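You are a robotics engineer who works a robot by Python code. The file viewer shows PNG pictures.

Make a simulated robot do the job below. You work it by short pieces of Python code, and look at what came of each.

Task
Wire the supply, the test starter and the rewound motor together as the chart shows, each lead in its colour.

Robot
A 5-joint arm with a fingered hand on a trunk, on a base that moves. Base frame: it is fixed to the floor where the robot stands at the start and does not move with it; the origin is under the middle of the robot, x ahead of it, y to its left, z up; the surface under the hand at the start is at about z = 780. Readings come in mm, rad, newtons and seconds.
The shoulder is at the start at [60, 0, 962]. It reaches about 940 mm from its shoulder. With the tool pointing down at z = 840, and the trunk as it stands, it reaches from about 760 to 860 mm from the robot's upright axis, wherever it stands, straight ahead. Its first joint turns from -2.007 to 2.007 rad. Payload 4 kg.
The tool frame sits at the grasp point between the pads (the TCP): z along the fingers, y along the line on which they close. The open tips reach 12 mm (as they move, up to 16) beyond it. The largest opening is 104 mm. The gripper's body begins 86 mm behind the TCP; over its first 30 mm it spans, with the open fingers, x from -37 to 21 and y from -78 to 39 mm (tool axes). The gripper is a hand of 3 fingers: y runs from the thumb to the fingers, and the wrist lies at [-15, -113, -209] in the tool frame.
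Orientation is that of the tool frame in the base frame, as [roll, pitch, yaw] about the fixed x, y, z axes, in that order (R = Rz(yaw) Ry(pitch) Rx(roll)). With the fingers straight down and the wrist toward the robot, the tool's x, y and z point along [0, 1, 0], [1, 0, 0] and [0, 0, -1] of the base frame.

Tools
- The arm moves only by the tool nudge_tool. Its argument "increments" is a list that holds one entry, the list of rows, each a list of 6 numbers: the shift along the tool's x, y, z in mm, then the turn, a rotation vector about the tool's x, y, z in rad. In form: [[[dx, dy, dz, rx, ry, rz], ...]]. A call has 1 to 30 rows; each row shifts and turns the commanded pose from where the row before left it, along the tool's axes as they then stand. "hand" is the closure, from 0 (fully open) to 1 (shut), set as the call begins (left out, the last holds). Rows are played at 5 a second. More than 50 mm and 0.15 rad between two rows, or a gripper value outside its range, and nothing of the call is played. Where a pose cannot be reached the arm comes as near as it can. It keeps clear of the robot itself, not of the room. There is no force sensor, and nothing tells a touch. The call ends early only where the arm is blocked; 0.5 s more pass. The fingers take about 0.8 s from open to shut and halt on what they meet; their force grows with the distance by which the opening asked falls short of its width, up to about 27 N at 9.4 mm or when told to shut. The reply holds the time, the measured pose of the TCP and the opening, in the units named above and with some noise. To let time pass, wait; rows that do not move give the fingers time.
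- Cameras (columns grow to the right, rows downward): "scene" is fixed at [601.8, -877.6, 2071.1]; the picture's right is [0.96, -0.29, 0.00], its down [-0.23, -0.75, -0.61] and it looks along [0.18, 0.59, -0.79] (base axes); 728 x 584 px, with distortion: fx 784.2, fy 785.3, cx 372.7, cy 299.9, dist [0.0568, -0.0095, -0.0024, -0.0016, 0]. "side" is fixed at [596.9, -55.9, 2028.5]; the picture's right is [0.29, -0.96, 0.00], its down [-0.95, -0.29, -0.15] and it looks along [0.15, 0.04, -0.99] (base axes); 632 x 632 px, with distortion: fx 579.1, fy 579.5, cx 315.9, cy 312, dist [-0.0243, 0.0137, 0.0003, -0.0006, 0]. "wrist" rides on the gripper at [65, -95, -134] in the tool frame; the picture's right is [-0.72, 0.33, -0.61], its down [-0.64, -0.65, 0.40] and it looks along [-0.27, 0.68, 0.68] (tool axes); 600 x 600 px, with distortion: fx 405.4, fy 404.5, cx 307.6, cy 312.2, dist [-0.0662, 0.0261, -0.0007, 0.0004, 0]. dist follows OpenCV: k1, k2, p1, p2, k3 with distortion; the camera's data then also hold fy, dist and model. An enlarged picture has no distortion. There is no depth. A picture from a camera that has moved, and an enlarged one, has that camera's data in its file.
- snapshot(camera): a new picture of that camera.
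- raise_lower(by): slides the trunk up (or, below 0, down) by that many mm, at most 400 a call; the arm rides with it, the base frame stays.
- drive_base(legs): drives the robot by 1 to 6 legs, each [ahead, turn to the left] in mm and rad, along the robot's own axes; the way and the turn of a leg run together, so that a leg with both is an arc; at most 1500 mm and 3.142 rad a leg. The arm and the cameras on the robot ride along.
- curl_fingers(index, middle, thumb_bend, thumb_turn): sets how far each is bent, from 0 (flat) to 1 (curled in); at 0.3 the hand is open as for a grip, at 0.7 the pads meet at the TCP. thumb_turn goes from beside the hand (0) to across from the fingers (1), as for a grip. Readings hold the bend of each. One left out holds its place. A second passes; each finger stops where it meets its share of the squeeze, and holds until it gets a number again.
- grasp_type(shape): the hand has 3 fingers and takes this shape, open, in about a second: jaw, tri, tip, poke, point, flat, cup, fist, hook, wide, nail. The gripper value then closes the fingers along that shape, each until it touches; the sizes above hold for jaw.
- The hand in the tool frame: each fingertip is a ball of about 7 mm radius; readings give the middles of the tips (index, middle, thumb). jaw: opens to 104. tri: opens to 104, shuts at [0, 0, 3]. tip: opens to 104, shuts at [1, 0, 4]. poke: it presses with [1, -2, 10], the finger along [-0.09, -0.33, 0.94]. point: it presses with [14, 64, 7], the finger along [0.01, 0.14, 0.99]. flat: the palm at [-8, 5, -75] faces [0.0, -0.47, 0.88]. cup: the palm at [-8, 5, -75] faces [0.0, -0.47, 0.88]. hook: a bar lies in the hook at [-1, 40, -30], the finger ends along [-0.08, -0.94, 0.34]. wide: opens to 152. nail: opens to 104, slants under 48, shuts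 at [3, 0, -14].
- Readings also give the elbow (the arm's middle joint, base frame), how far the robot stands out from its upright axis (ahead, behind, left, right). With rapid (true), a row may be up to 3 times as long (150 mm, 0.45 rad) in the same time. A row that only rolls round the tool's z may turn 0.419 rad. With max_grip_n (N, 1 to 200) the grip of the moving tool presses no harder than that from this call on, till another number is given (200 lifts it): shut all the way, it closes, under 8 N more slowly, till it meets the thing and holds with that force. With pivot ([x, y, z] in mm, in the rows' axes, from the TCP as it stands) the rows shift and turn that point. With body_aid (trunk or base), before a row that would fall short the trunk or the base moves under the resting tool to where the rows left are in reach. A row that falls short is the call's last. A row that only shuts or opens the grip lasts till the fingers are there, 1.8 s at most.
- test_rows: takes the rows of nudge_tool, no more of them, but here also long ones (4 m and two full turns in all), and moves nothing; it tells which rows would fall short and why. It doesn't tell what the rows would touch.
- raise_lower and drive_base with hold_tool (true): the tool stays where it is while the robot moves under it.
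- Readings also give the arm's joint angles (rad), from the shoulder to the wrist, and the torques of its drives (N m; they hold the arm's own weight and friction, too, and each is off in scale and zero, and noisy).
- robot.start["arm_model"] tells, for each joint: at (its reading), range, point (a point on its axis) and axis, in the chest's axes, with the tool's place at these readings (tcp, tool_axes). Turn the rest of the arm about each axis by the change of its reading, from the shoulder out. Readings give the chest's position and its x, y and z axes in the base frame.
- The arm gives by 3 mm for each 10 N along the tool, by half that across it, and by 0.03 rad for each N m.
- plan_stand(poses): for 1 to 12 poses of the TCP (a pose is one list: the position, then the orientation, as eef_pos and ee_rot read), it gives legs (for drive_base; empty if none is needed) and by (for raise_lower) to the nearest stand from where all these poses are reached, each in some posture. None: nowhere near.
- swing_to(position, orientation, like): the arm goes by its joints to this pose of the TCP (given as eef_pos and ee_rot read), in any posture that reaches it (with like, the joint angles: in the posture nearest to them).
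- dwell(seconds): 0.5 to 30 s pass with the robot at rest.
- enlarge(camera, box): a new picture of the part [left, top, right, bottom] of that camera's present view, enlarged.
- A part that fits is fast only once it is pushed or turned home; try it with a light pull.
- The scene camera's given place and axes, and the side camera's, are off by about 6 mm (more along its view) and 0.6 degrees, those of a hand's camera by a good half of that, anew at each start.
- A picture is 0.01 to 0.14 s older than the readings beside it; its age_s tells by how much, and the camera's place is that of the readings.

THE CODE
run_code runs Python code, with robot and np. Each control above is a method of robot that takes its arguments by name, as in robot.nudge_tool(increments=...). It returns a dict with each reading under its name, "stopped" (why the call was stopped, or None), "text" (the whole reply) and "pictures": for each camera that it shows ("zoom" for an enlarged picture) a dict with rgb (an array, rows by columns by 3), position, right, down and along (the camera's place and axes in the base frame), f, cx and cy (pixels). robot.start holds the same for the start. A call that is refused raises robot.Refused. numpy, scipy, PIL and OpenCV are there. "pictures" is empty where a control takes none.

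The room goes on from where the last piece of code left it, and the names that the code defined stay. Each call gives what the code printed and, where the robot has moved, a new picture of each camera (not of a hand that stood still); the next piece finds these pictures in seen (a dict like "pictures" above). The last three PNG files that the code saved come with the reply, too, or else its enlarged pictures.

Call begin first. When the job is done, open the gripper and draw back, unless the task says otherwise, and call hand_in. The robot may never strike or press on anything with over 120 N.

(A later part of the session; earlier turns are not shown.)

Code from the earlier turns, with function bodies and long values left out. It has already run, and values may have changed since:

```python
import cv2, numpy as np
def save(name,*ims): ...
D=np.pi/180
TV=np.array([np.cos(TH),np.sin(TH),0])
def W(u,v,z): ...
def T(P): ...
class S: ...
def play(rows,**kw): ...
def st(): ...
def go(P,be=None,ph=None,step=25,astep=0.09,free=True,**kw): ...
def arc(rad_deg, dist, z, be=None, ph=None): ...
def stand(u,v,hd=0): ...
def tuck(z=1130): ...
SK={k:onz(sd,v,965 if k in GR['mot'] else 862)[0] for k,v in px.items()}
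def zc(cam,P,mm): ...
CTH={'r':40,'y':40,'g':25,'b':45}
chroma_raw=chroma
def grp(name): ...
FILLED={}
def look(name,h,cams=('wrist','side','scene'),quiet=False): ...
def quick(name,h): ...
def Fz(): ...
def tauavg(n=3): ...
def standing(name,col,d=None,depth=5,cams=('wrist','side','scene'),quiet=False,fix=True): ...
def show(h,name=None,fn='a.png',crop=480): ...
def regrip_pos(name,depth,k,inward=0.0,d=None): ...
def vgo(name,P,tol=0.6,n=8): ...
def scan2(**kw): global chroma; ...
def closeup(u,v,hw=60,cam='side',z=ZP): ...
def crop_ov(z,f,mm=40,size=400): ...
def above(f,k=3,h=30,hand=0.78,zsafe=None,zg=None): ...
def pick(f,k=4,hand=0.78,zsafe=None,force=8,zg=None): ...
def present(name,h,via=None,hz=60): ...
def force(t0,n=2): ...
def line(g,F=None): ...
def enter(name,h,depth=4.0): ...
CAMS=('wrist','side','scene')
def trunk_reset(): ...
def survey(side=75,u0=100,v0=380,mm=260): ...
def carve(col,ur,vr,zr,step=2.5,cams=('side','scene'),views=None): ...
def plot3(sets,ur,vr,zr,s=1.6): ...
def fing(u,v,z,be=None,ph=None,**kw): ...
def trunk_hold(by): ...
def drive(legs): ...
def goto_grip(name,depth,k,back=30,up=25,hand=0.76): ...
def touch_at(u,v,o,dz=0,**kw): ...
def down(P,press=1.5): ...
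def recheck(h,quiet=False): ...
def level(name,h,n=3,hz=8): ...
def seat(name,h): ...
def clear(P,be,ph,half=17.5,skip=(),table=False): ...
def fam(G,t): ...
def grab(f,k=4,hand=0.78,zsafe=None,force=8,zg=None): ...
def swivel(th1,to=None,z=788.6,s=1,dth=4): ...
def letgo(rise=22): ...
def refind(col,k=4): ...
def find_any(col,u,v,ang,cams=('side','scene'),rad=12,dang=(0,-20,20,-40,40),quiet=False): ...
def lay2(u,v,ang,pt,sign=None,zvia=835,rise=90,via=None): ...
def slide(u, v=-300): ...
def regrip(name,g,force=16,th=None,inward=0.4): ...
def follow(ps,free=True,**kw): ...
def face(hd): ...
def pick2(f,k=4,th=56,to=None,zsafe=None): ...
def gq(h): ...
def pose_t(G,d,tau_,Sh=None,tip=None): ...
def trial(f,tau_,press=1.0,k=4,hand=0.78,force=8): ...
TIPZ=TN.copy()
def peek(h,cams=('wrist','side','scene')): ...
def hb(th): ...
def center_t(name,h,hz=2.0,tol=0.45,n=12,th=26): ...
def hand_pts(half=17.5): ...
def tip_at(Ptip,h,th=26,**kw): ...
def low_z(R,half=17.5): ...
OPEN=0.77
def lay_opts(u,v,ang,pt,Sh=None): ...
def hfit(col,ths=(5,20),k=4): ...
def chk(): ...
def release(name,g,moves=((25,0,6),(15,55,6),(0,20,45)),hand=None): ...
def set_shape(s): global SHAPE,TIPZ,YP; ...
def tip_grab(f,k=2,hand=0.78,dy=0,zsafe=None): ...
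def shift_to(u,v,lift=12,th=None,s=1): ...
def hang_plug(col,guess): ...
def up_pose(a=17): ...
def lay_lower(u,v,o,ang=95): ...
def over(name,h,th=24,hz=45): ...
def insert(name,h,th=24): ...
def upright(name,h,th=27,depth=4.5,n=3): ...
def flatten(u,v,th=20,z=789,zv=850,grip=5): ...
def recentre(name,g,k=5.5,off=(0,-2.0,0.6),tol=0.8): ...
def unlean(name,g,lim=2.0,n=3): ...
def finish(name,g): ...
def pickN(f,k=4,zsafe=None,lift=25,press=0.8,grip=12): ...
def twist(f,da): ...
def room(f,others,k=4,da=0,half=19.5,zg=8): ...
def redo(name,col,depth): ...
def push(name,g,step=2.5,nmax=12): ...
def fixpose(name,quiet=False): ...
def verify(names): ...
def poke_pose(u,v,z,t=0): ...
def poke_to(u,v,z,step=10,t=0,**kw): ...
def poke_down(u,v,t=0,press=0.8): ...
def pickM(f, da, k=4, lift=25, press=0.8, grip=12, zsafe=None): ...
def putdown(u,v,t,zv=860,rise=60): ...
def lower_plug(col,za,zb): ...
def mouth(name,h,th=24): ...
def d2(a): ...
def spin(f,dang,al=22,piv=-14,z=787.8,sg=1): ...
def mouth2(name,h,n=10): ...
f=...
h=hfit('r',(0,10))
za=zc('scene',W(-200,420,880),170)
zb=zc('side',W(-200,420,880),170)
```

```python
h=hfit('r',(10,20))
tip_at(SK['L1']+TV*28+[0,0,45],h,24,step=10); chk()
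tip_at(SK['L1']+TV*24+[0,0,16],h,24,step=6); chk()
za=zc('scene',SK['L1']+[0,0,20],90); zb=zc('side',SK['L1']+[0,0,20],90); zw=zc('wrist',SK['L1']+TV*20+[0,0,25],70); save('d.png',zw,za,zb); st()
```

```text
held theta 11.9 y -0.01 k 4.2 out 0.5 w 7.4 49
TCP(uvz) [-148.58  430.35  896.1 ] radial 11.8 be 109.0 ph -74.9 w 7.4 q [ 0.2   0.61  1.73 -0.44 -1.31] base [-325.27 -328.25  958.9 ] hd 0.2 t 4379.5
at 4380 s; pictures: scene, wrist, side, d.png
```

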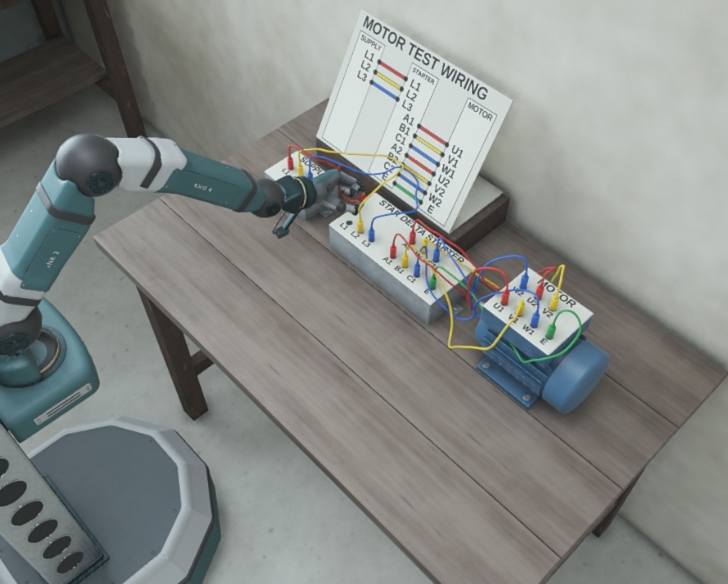

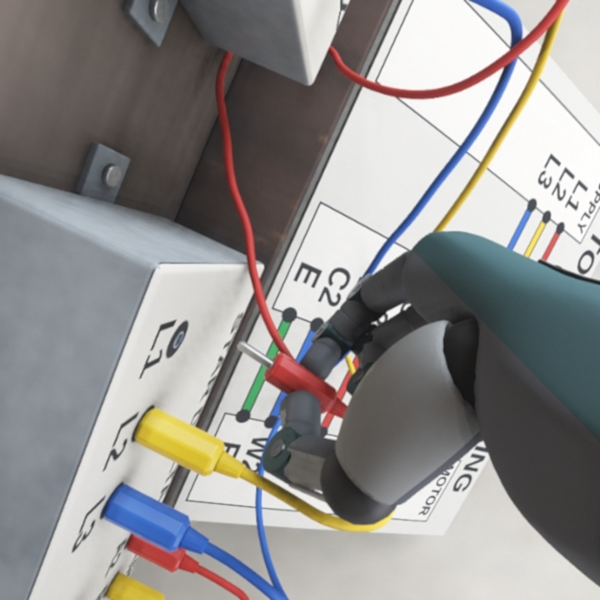

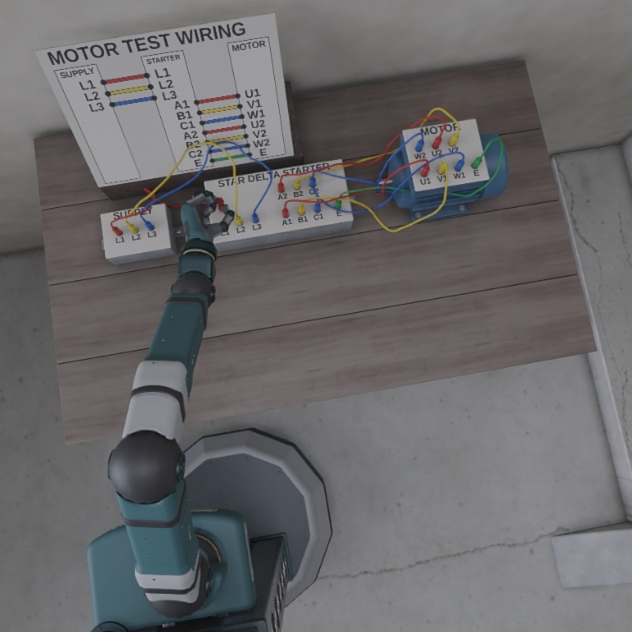

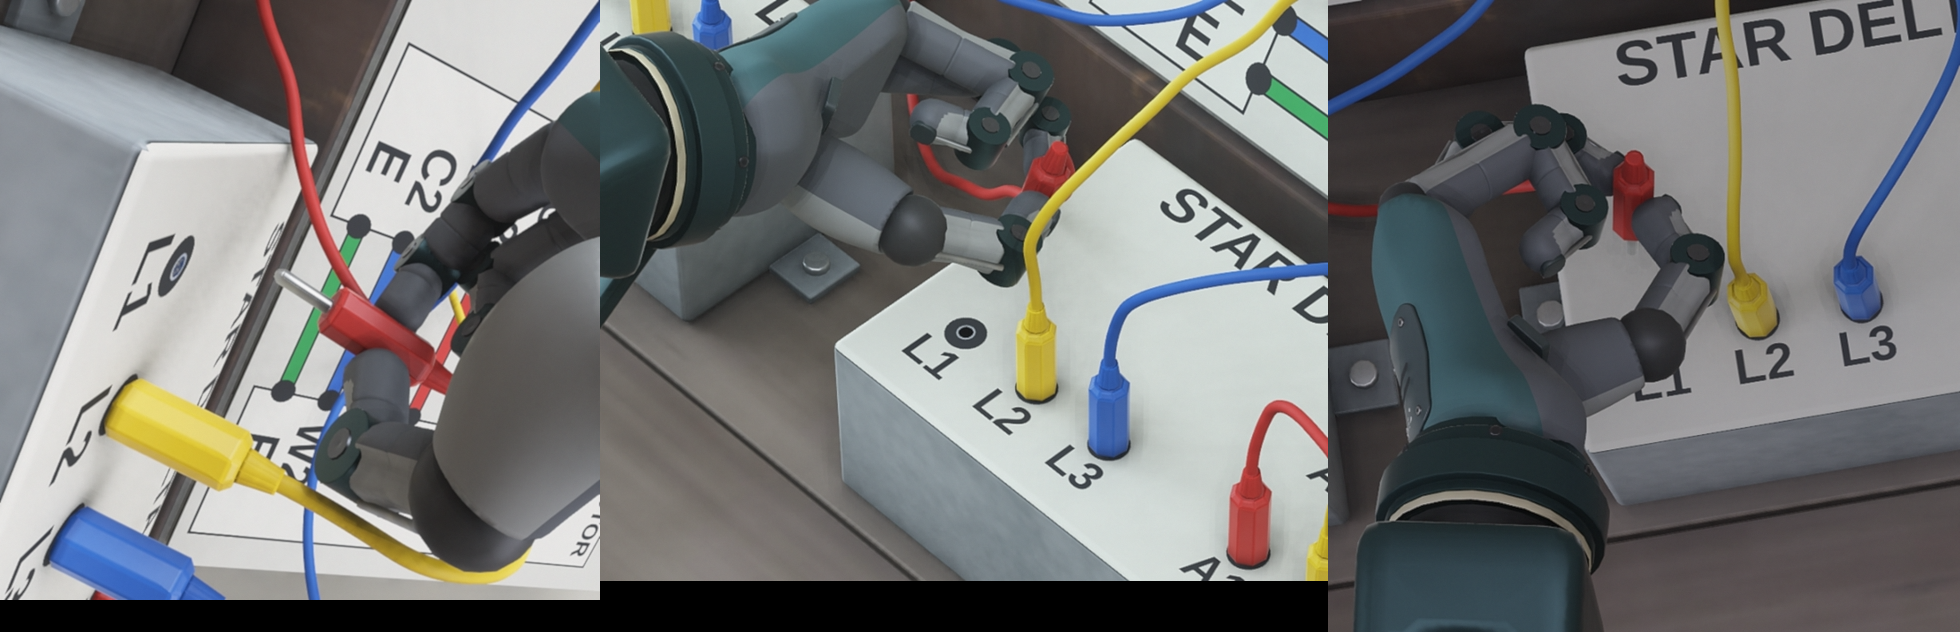

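```python
tip_at(SK['L1']+[0,0,13],h,25,step=6); h=hfit('r',(10,20)); h=look('L1',h,cams=CAMS); show(h,'L1',fn='b.png'); print(clear(S.Pc-[0,0,14],S.be,S.ph,13))
```

```text
held theta 10.1 y -0.01 k 4.2 out 0.7 w 7.4 50
fixpose ['L1'] d [-0.54  0.37  0.88] [ 0.01  0.   -0.  ] rms 0.01
held: theta 7.9 pt [ 0.99 -0.04  0.14] k 4.0 off [-0.26 -1.47  1.49] tt [36.64 -2.78 -8.29] [53, 40, 27] 117 dil [-0.1  -0.11 -0.11]
L1 tip-socket [-0.48 -0.51 12.88] tilt [-11.91 -12.22] w 7.4 P-Pc [ 0.16  0.62 -0.18]
[('L2', 7.6, 1), ('starter', 24.5, 2), ('L3', 34.0, 3)]
at 4382 s; pictures: scene, wrist, side, b.png
```

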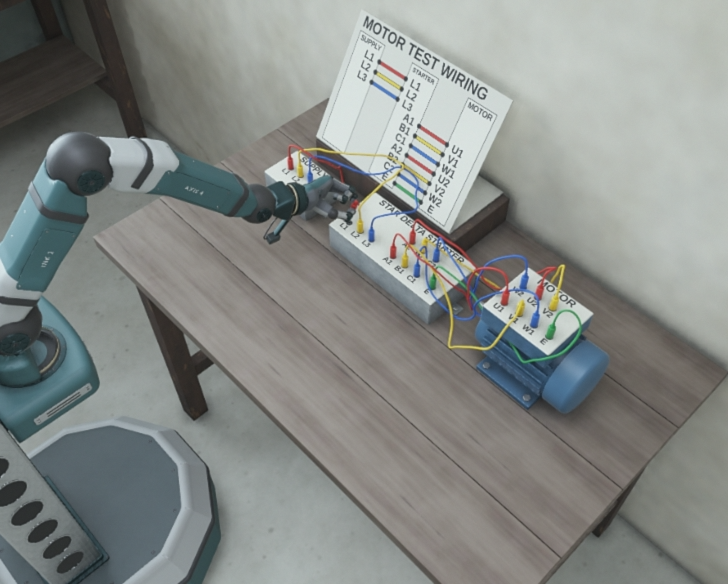

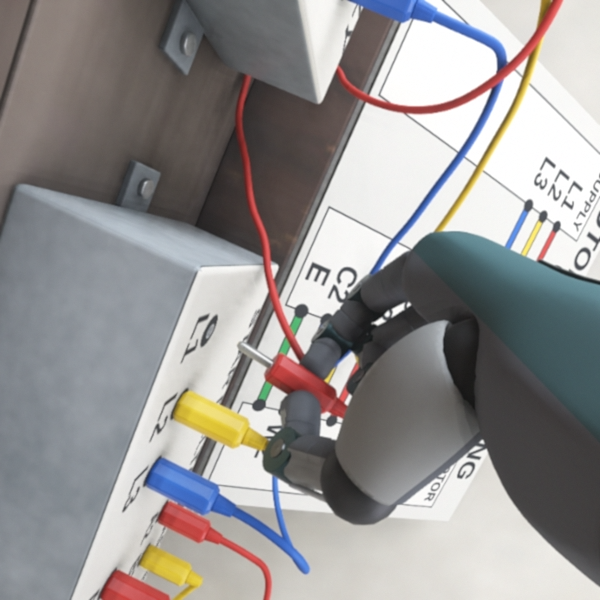

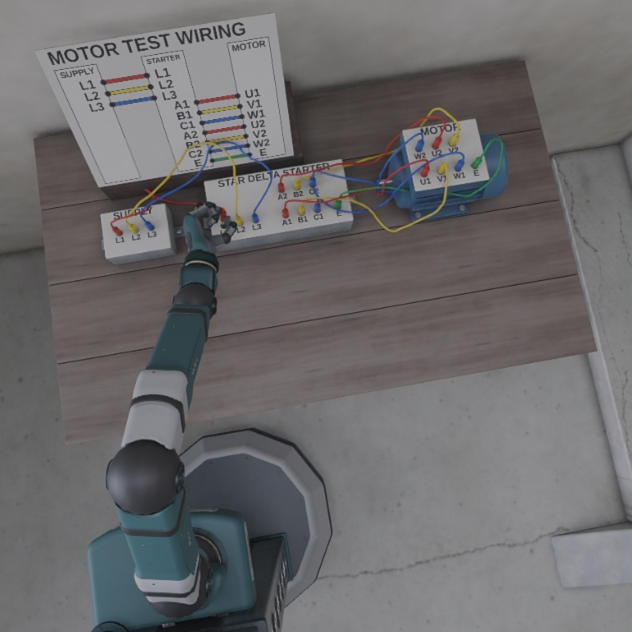

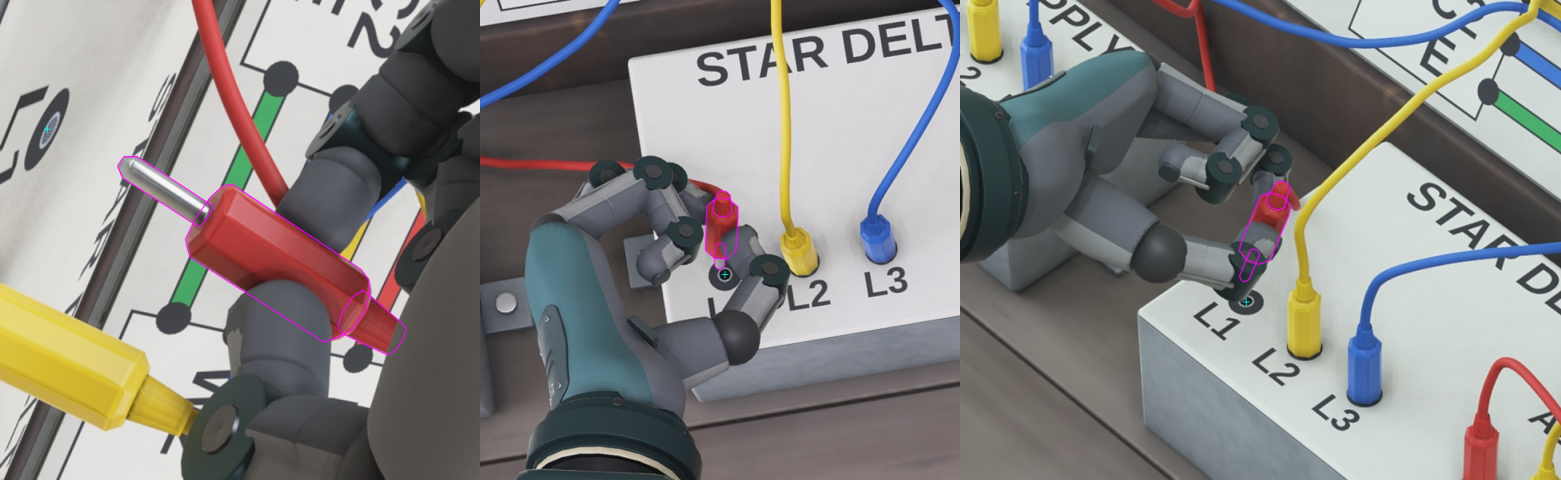

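```python
tip_at(SK['L1']+[0,0,6],h,25,step=5,free=False); h=look('L1',h,cams=CAMS,quiet=True)
h=mouth2('L1',h); show(h,'L1',fn='c.png')
```

```text
L1 tip-socket [-0.6   0.91  6.42] tilt [-11.95 -12.02] w 7.4 P-Pc [-0.47  1.29  0.34]
L1 tip-socket [-0.42 -0.69  2.94] tilt [-12.13 -11.89] w 7.4 P-Pc [-0.67  0.38 -0.22]
L1 tip-socket [-0.76 -1.05 -1.61] tilt [-12.45 -12.53] w 7.4 P-Pc [-0.9   0.17  0.17]
F [-0.08  0.05 -0.03]
at 4388 s; pictures: scene, wrist, side, c.png
```

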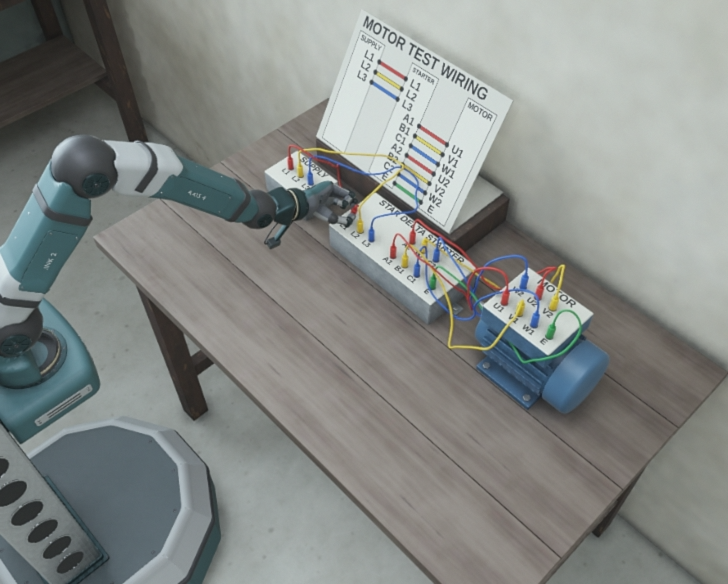

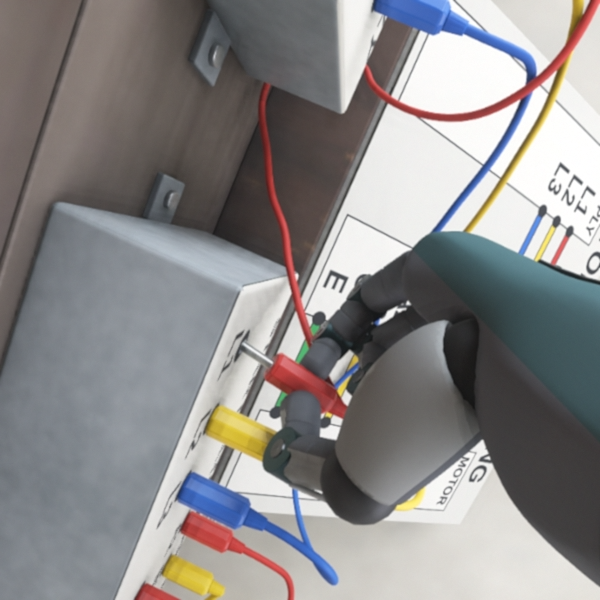

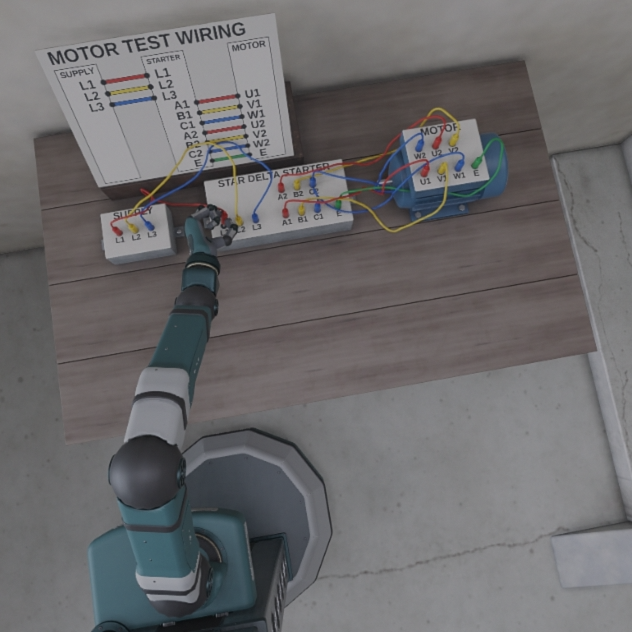

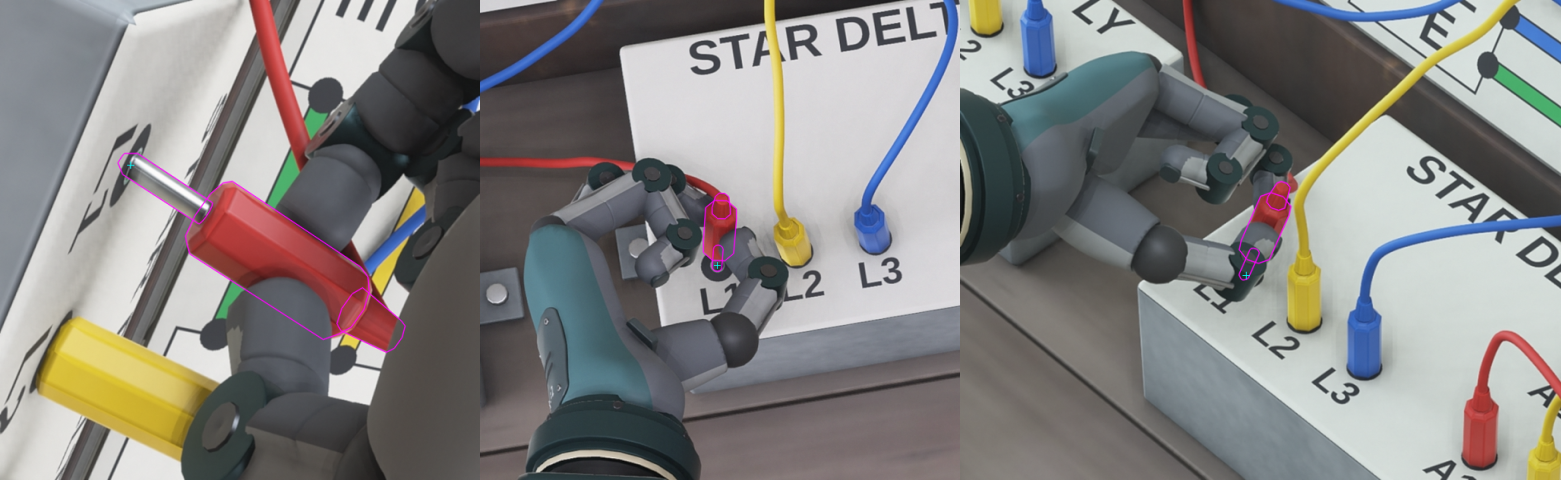

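```python
g=upright('L1',h,n=3); g,ok=finish('L1',g); print(ok); show(g,'L1',fn='d.png')
```

```text
depth 2.2 tilt [-8.9 -8.5] k 3.4 off [-0.4 -1.4  1.5] [63, 36, 31] 117 w 7.4 F [-0.7 -0.9  1.2] give -0.0
  depth 3.7 tilt [-3.3 -3.3] k 3.9 off [-0.1 -2.3  0.2] [66, 34, 36] 130 w 7.4 F [-0.5 -1.5  1.8] give 0.1
  depth 4.0 tilt [-0.6 -0.8] k 3.7 off [-0.4 -1.8  0.8] [65, 32, 37] 124 w 7.4 F [-0.4 -1.2  1.6] give 0.4
  depth 4.0 tilt [-1.  -0.6] k 3.7 off [-0.4 -2.2  0.8] [65, 30, 36] 118 w 6.6 F None give 0.4
  depth 5.2 tilt [-0.2 -1.6] k 3.1 off [-0.9 -0.9  1.9] [66, 29, 32] 122 w 6.1 F [-0.2 -0.3  1.8] give 1.1
  depth 7.5 tilt [ 0.2 -1.9] k 2.9 off [-0.6 -1.4  1.1] [63, 28, 34] 120 w 6.1 F [-0.3  0.2  1.6] give 1.1
  depth 9.2 tilt [ 0.5 -2.2] k 2.8 off [-0.9 -0.9  1.9] [60, 30, 37] 121 w 6.1 F [0.3 0.  2.7] give 1.8
  depth 10.5 tilt [ 0.7 -1.8] k 2.4 off [-0.5 -1.6  0.8] [56, 27, 36] 112 w 6.1 F [-0.2 -0.1  5. ] give 2.5
  depth 11.2 tilt [ 1.3 -1.6] k 2.1 off [-0.5 -1.6  0.8] [57, 26, 35] 114 w 6.1 F [0.5 0.3 7.2] give 4.0
  depth 11.9 tilt [ 1.3 -1.3] k 1.7 off [-0.3 -1.7  0.5] [53, 25, 36] 104 w 6.1 F [-0.1  0.9  9.8] give 5.4
  depth 15.8 tilt [ 0.9 -1.2] k 2.0 off [-1.  -0.8  1.9] [53, 27, 34] 109 w 6.1 F [ 0.1 -0.2  8.1] give 4.3
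no sockets seen
  depth 17.5 tilt [ 0.9 -1.8] k 1.3 off [-0.8 -1.2  1.6] [50, 14, 24] 84 w 6.0 F [ 2.1 -1.5 10.3] give 4.5
True
at 4415 s; pictures: scene, wrist, side, d.png
```

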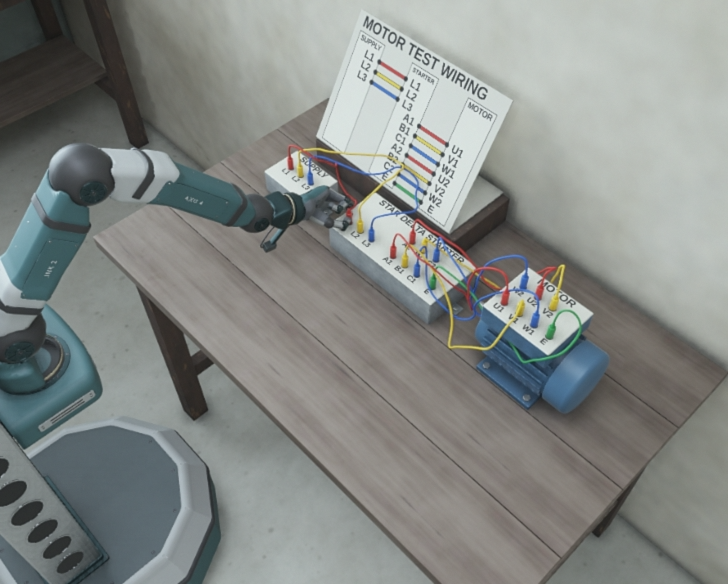

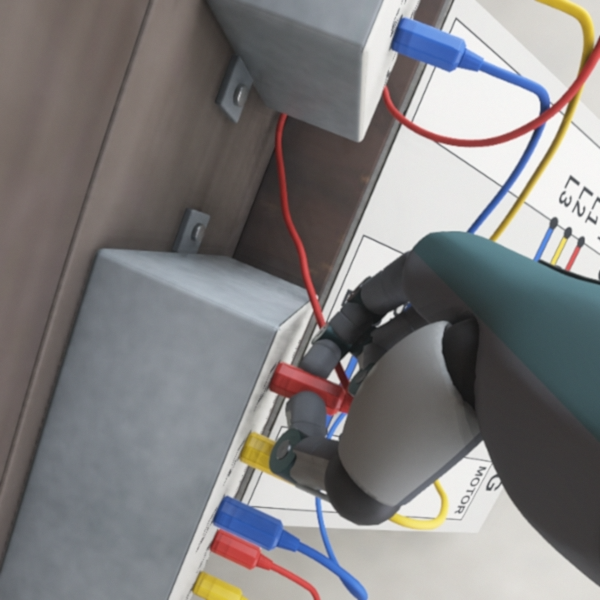

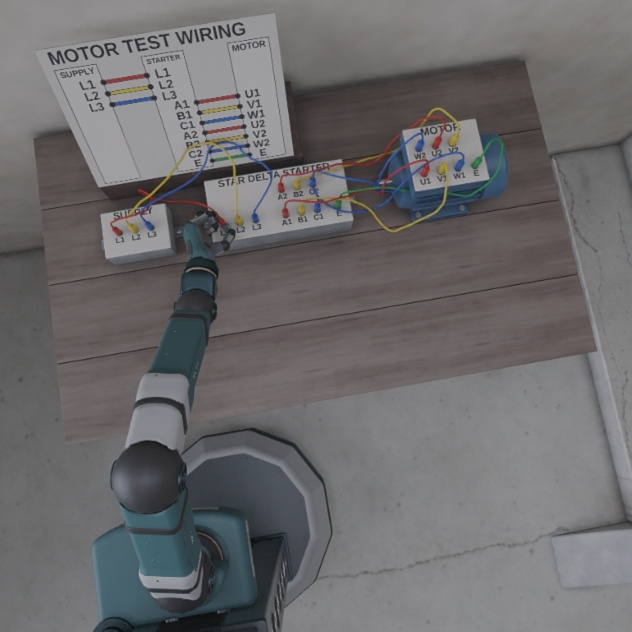

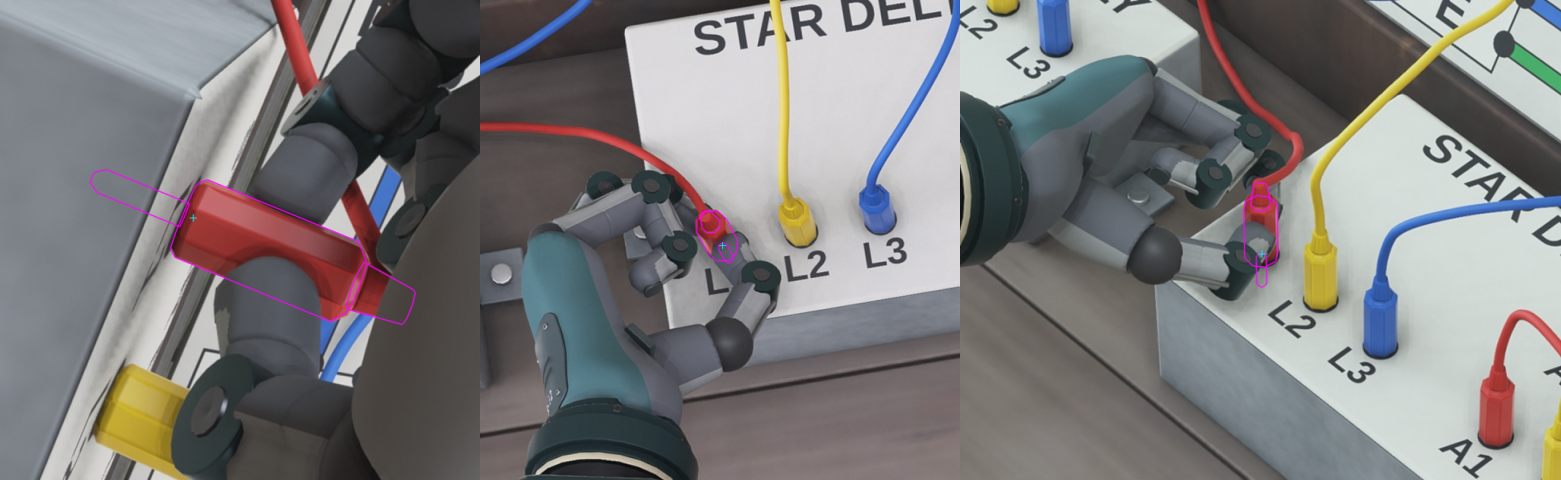

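```python
t=release('L1',g,moves=((25,0,3),(15,25,8),(0,25,45))); trunk_reset()
p=T(S.Pc); go(W(p[0]-10,p[1]-50,1030),step=20); tuck()
print(len(FILLED),FILLED)
verify(list(FILLED)); st()
```

```text
pull test: depth 15.9 give 1.3
L1 final depth 15.8 [-0.73 -1.18] [78, 48, 62]
20 {'C2': 'b', 'B2': 'y', 'V2': 'y', 'A2': 'r', 'U2': 'r', 'W2': 'b', 'E': 'g', 'mE': 'g', 'C1': 'b', 'W1': 'b', 'B1': 'y', 'V1': 'y', 'A1': 'r', 'U1': 'r', 'sL3': 'b', 'L3': 'b', 'sL2': 'y', 'L2': 'y', 'sL1': 'r', 'L1': 'r'}
C2 b depth 16.1 [-0.06  0.25] [47, 60]
B2 y depth 16.3 [-0.03 -0.12] [45, 34]
V2 y depth 16.3 [ 0.4  -0.65] [55, 65]
A2 r depth 16.1 [-1.72  1.35] [37, 54]
U2 r depth 16.1 [-0.46 -0.89] [54, 51]
W2 b depth 15.9 [ 0.94 -0.79] [47, 51]
E g depth 16.1 [-0.16 -0.93] [35, 56]
mE g depth 16.1 [-0.75  0.07] [55, 61]
C1 b depth 15.9 [-0.15 -0.23] [38, 63]
W1 b depth 16.2 [ 1.27 -0.51] [42, 59]
B1 y depth 16.3 [-0.49 -0.05] [46, 62]
V1 y depth 16.2 [-0.16 -0.33] [40, 54]
A1 r depth 16.3 [-0.79  0.43] [46, 63]
U1 r depth 16.3 [ 1.06 -0.4 ] [47, 60]
sL3 b depth 16.0 [ 0.82 -0.56] [46, 64]
L3 b depth 16.1 [-0.54  0.33] [41, 61]
sL2 y depth 16.0 [ 0.55 -0.43] [51, 67]
L2 y depth 16.3 [-0.13  0.05] [47, 63]
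sL1 r depth 16.2 [ 0.2  -0.24] [52, 69]
L1 r depth 15.9 [-0.52 -0.98] [46, 61]
TCP(uvz) [-321.89  233.09 1131.3 ] radial 2.1 be 135.2 ph -0.2 w 24.5 q [ 0.03 -0.1   1.72  0.73 -0.  ] base [-325.32 -328.79  962.  ] hd 0.2 t 4431.3
at 4431 s; pictures: scene, wrist, side, 6912_zoom.png, 6913_zoom.png, 6914_zoom.png
```

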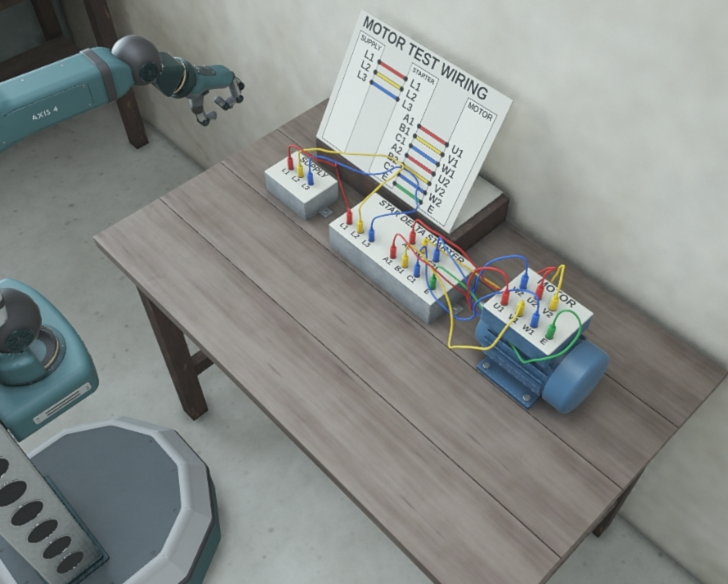

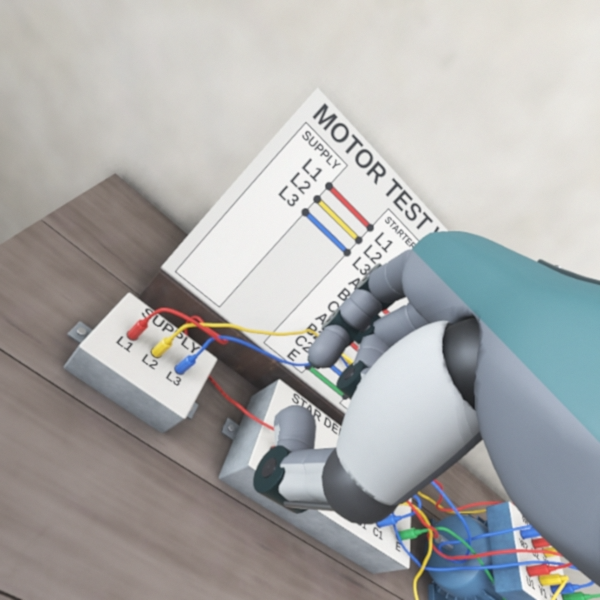

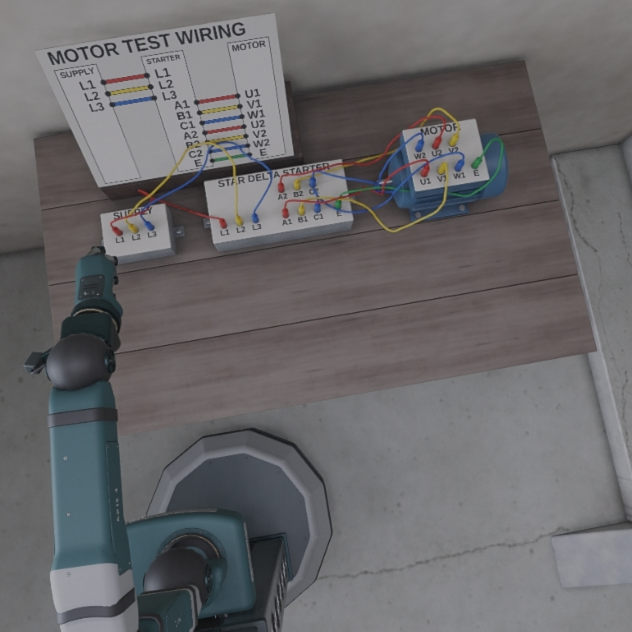

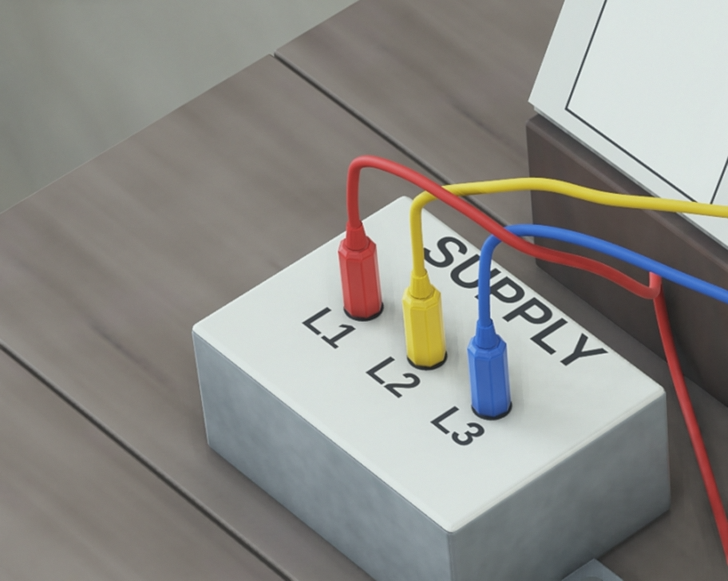

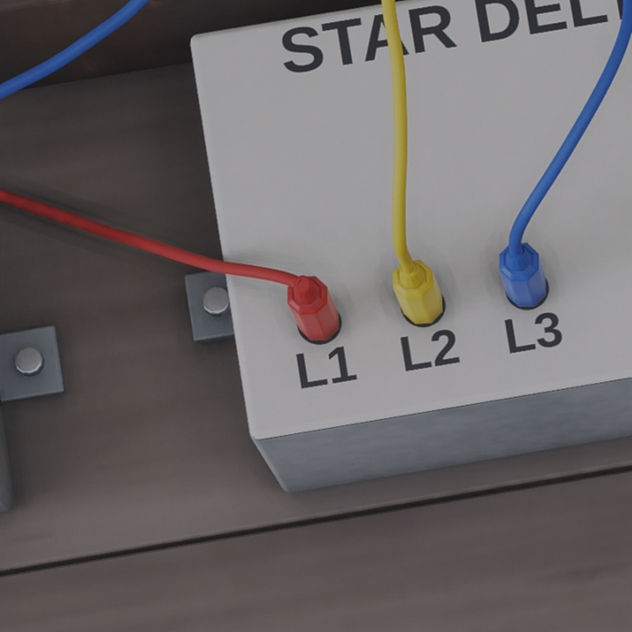

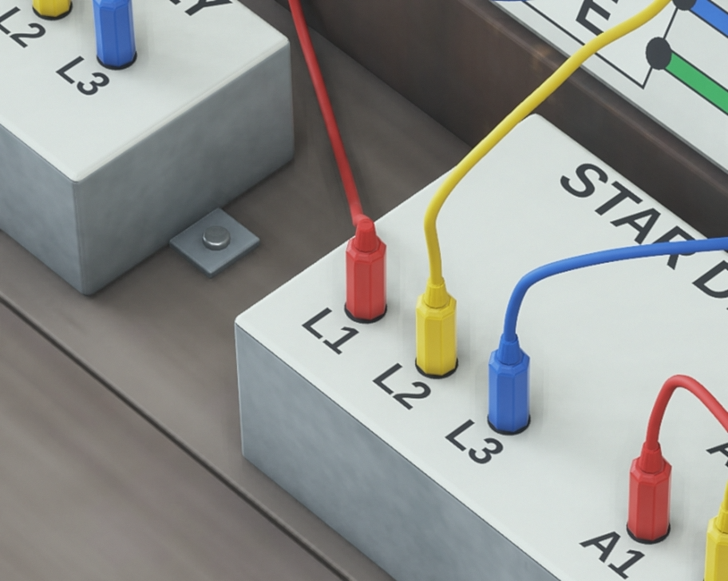

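```python
a=robot.enlarge(camera='side',box=[30,0,310,280])['pictures']['zoom']
b=robot.enlarge(camera='side',box=[270,70,520,320])['pictures']['zoom']
c=zc('side',W(170,425,850),90); d=zc('scene',W(190,425,860),130)
save('b.png',a,b); save('c.png',c,d)
```

```text
at 4431 s; pictures: b.png, c.png
```

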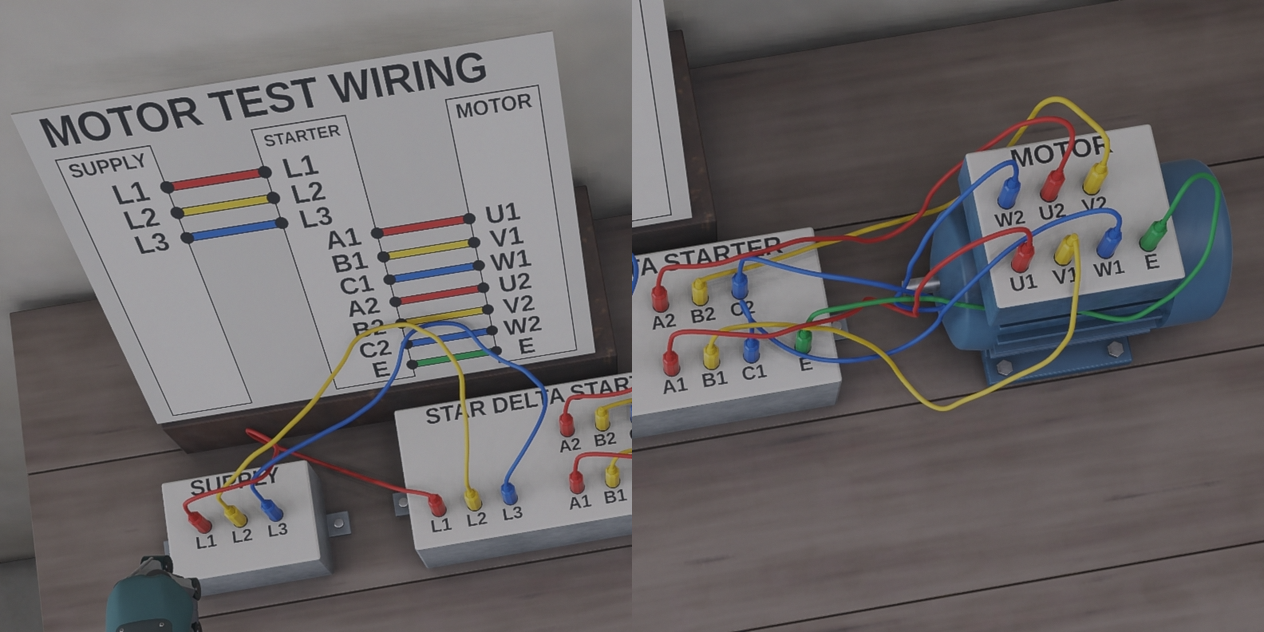

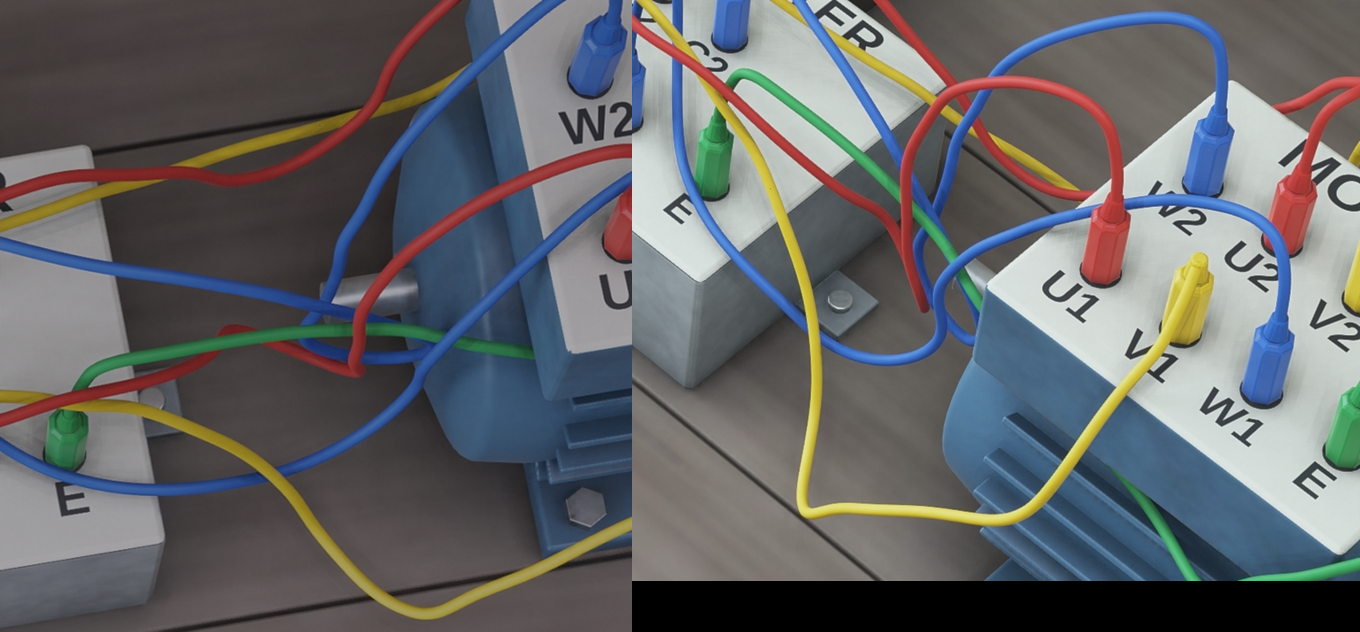

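```python
stand(170,-430,0)
arc(8,540,900,135*D,-25*D)
z1=zc('wrist',W(185,420,860),70)
arc(22,560,880,135*D,-25*D)
z2=zc('wrist',W(185,420,860),70)
save('b.png',z1,z2); st()
```

```text
TCP(uvz) [ 176.88  136.25 1134.9 ] radial 2.9 be 135.1 ph -0.2 w 24.5 q [ 0.03 -0.1   1.71  0.74 -0.  ] base [ 165.18 -425.82  962.5 ] hd 1.1 t 4442.3
TCP(uvz) [373.74 153.77 882.3 ] radial 21.6 be 135.2 ph -24.7 w 24.5 q [ 0.36  0.27  2.01  0.08 -0.43] base [ 165.45 -425.74  962.5 ] hd 1.1 t 4446.7
at 4447 s; pictures: scene, wrist, side, b.png
```

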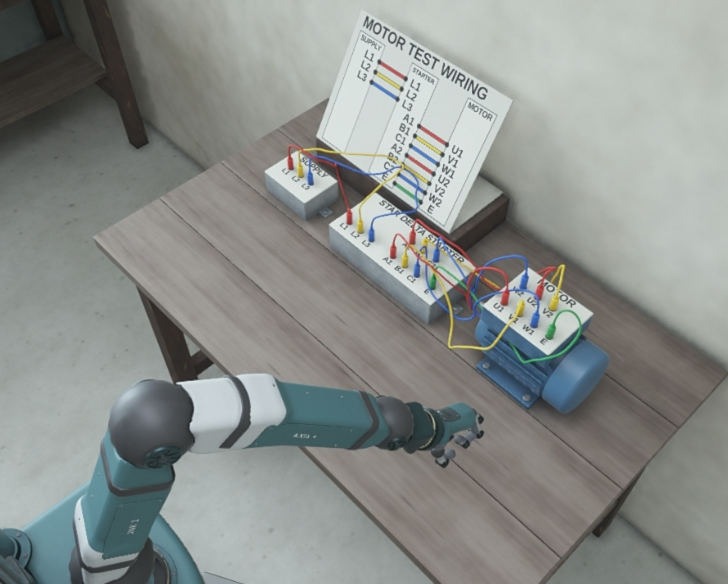

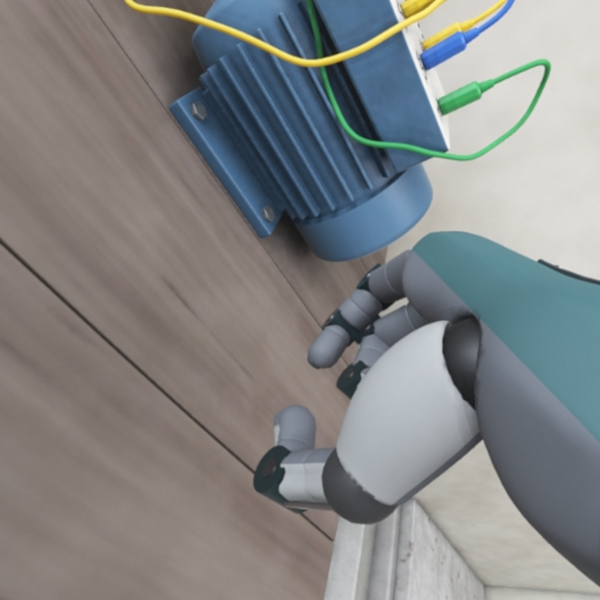

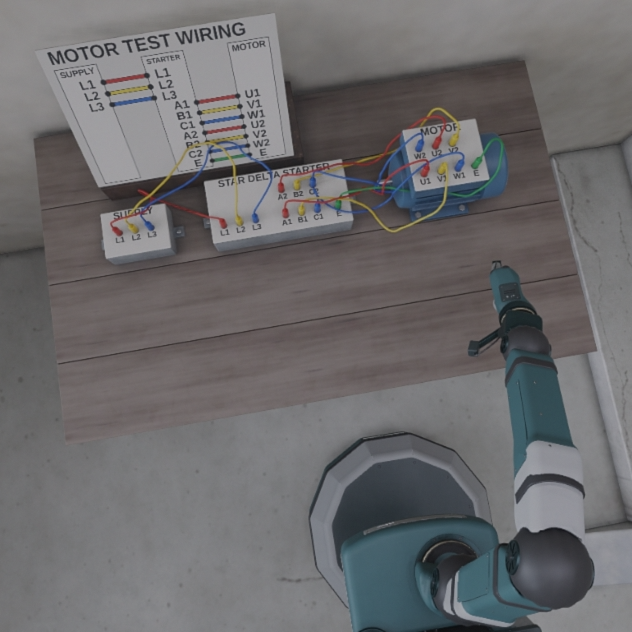

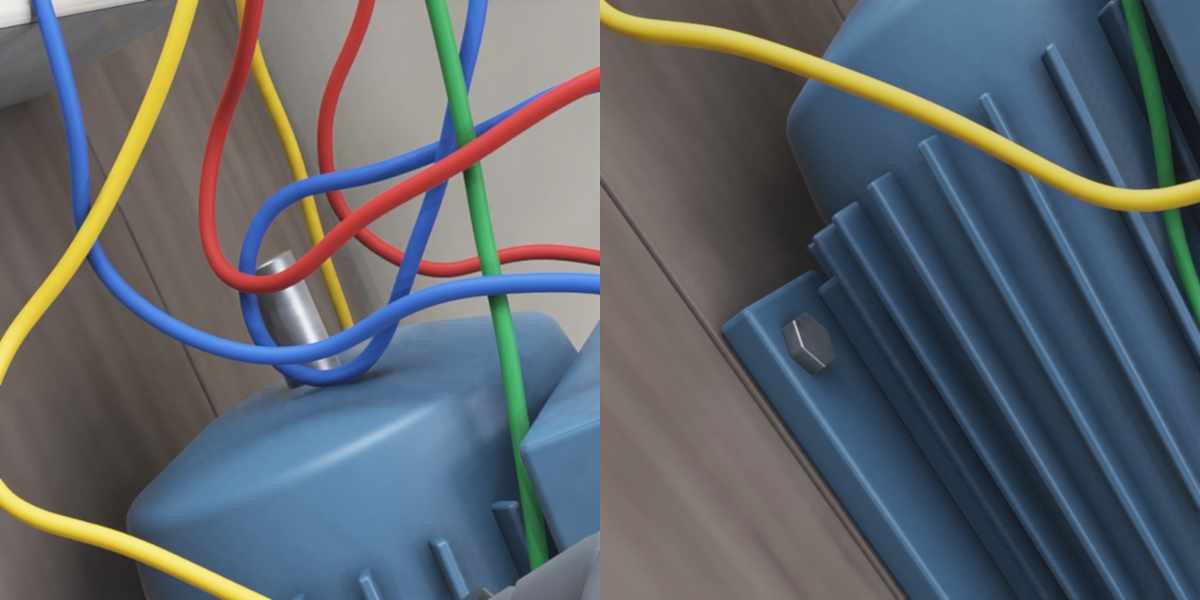

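```python
arc(-14,560,930,135*D,-10*D)
z3=zc('wrist',W(185,420,860),60); z4=zc('side',W(185,420,860),60)
save('c.png',z3,z4)
# trace the blue loop in the side view and intersect with the wrist views
m=lambda z:(cv2.GaussianBlur(chroma_raw(z['rgb'],'b'),(0,0),1)>CTH['b'])
print([k for k in z3 if k!='rgb'])
```

```text
['position', 'right', 'down', 'along', 'f', 'cx', 'cy', 'age_s', 'cam']
at 4450 s; pictures: scene, wrist, side, c.png
```

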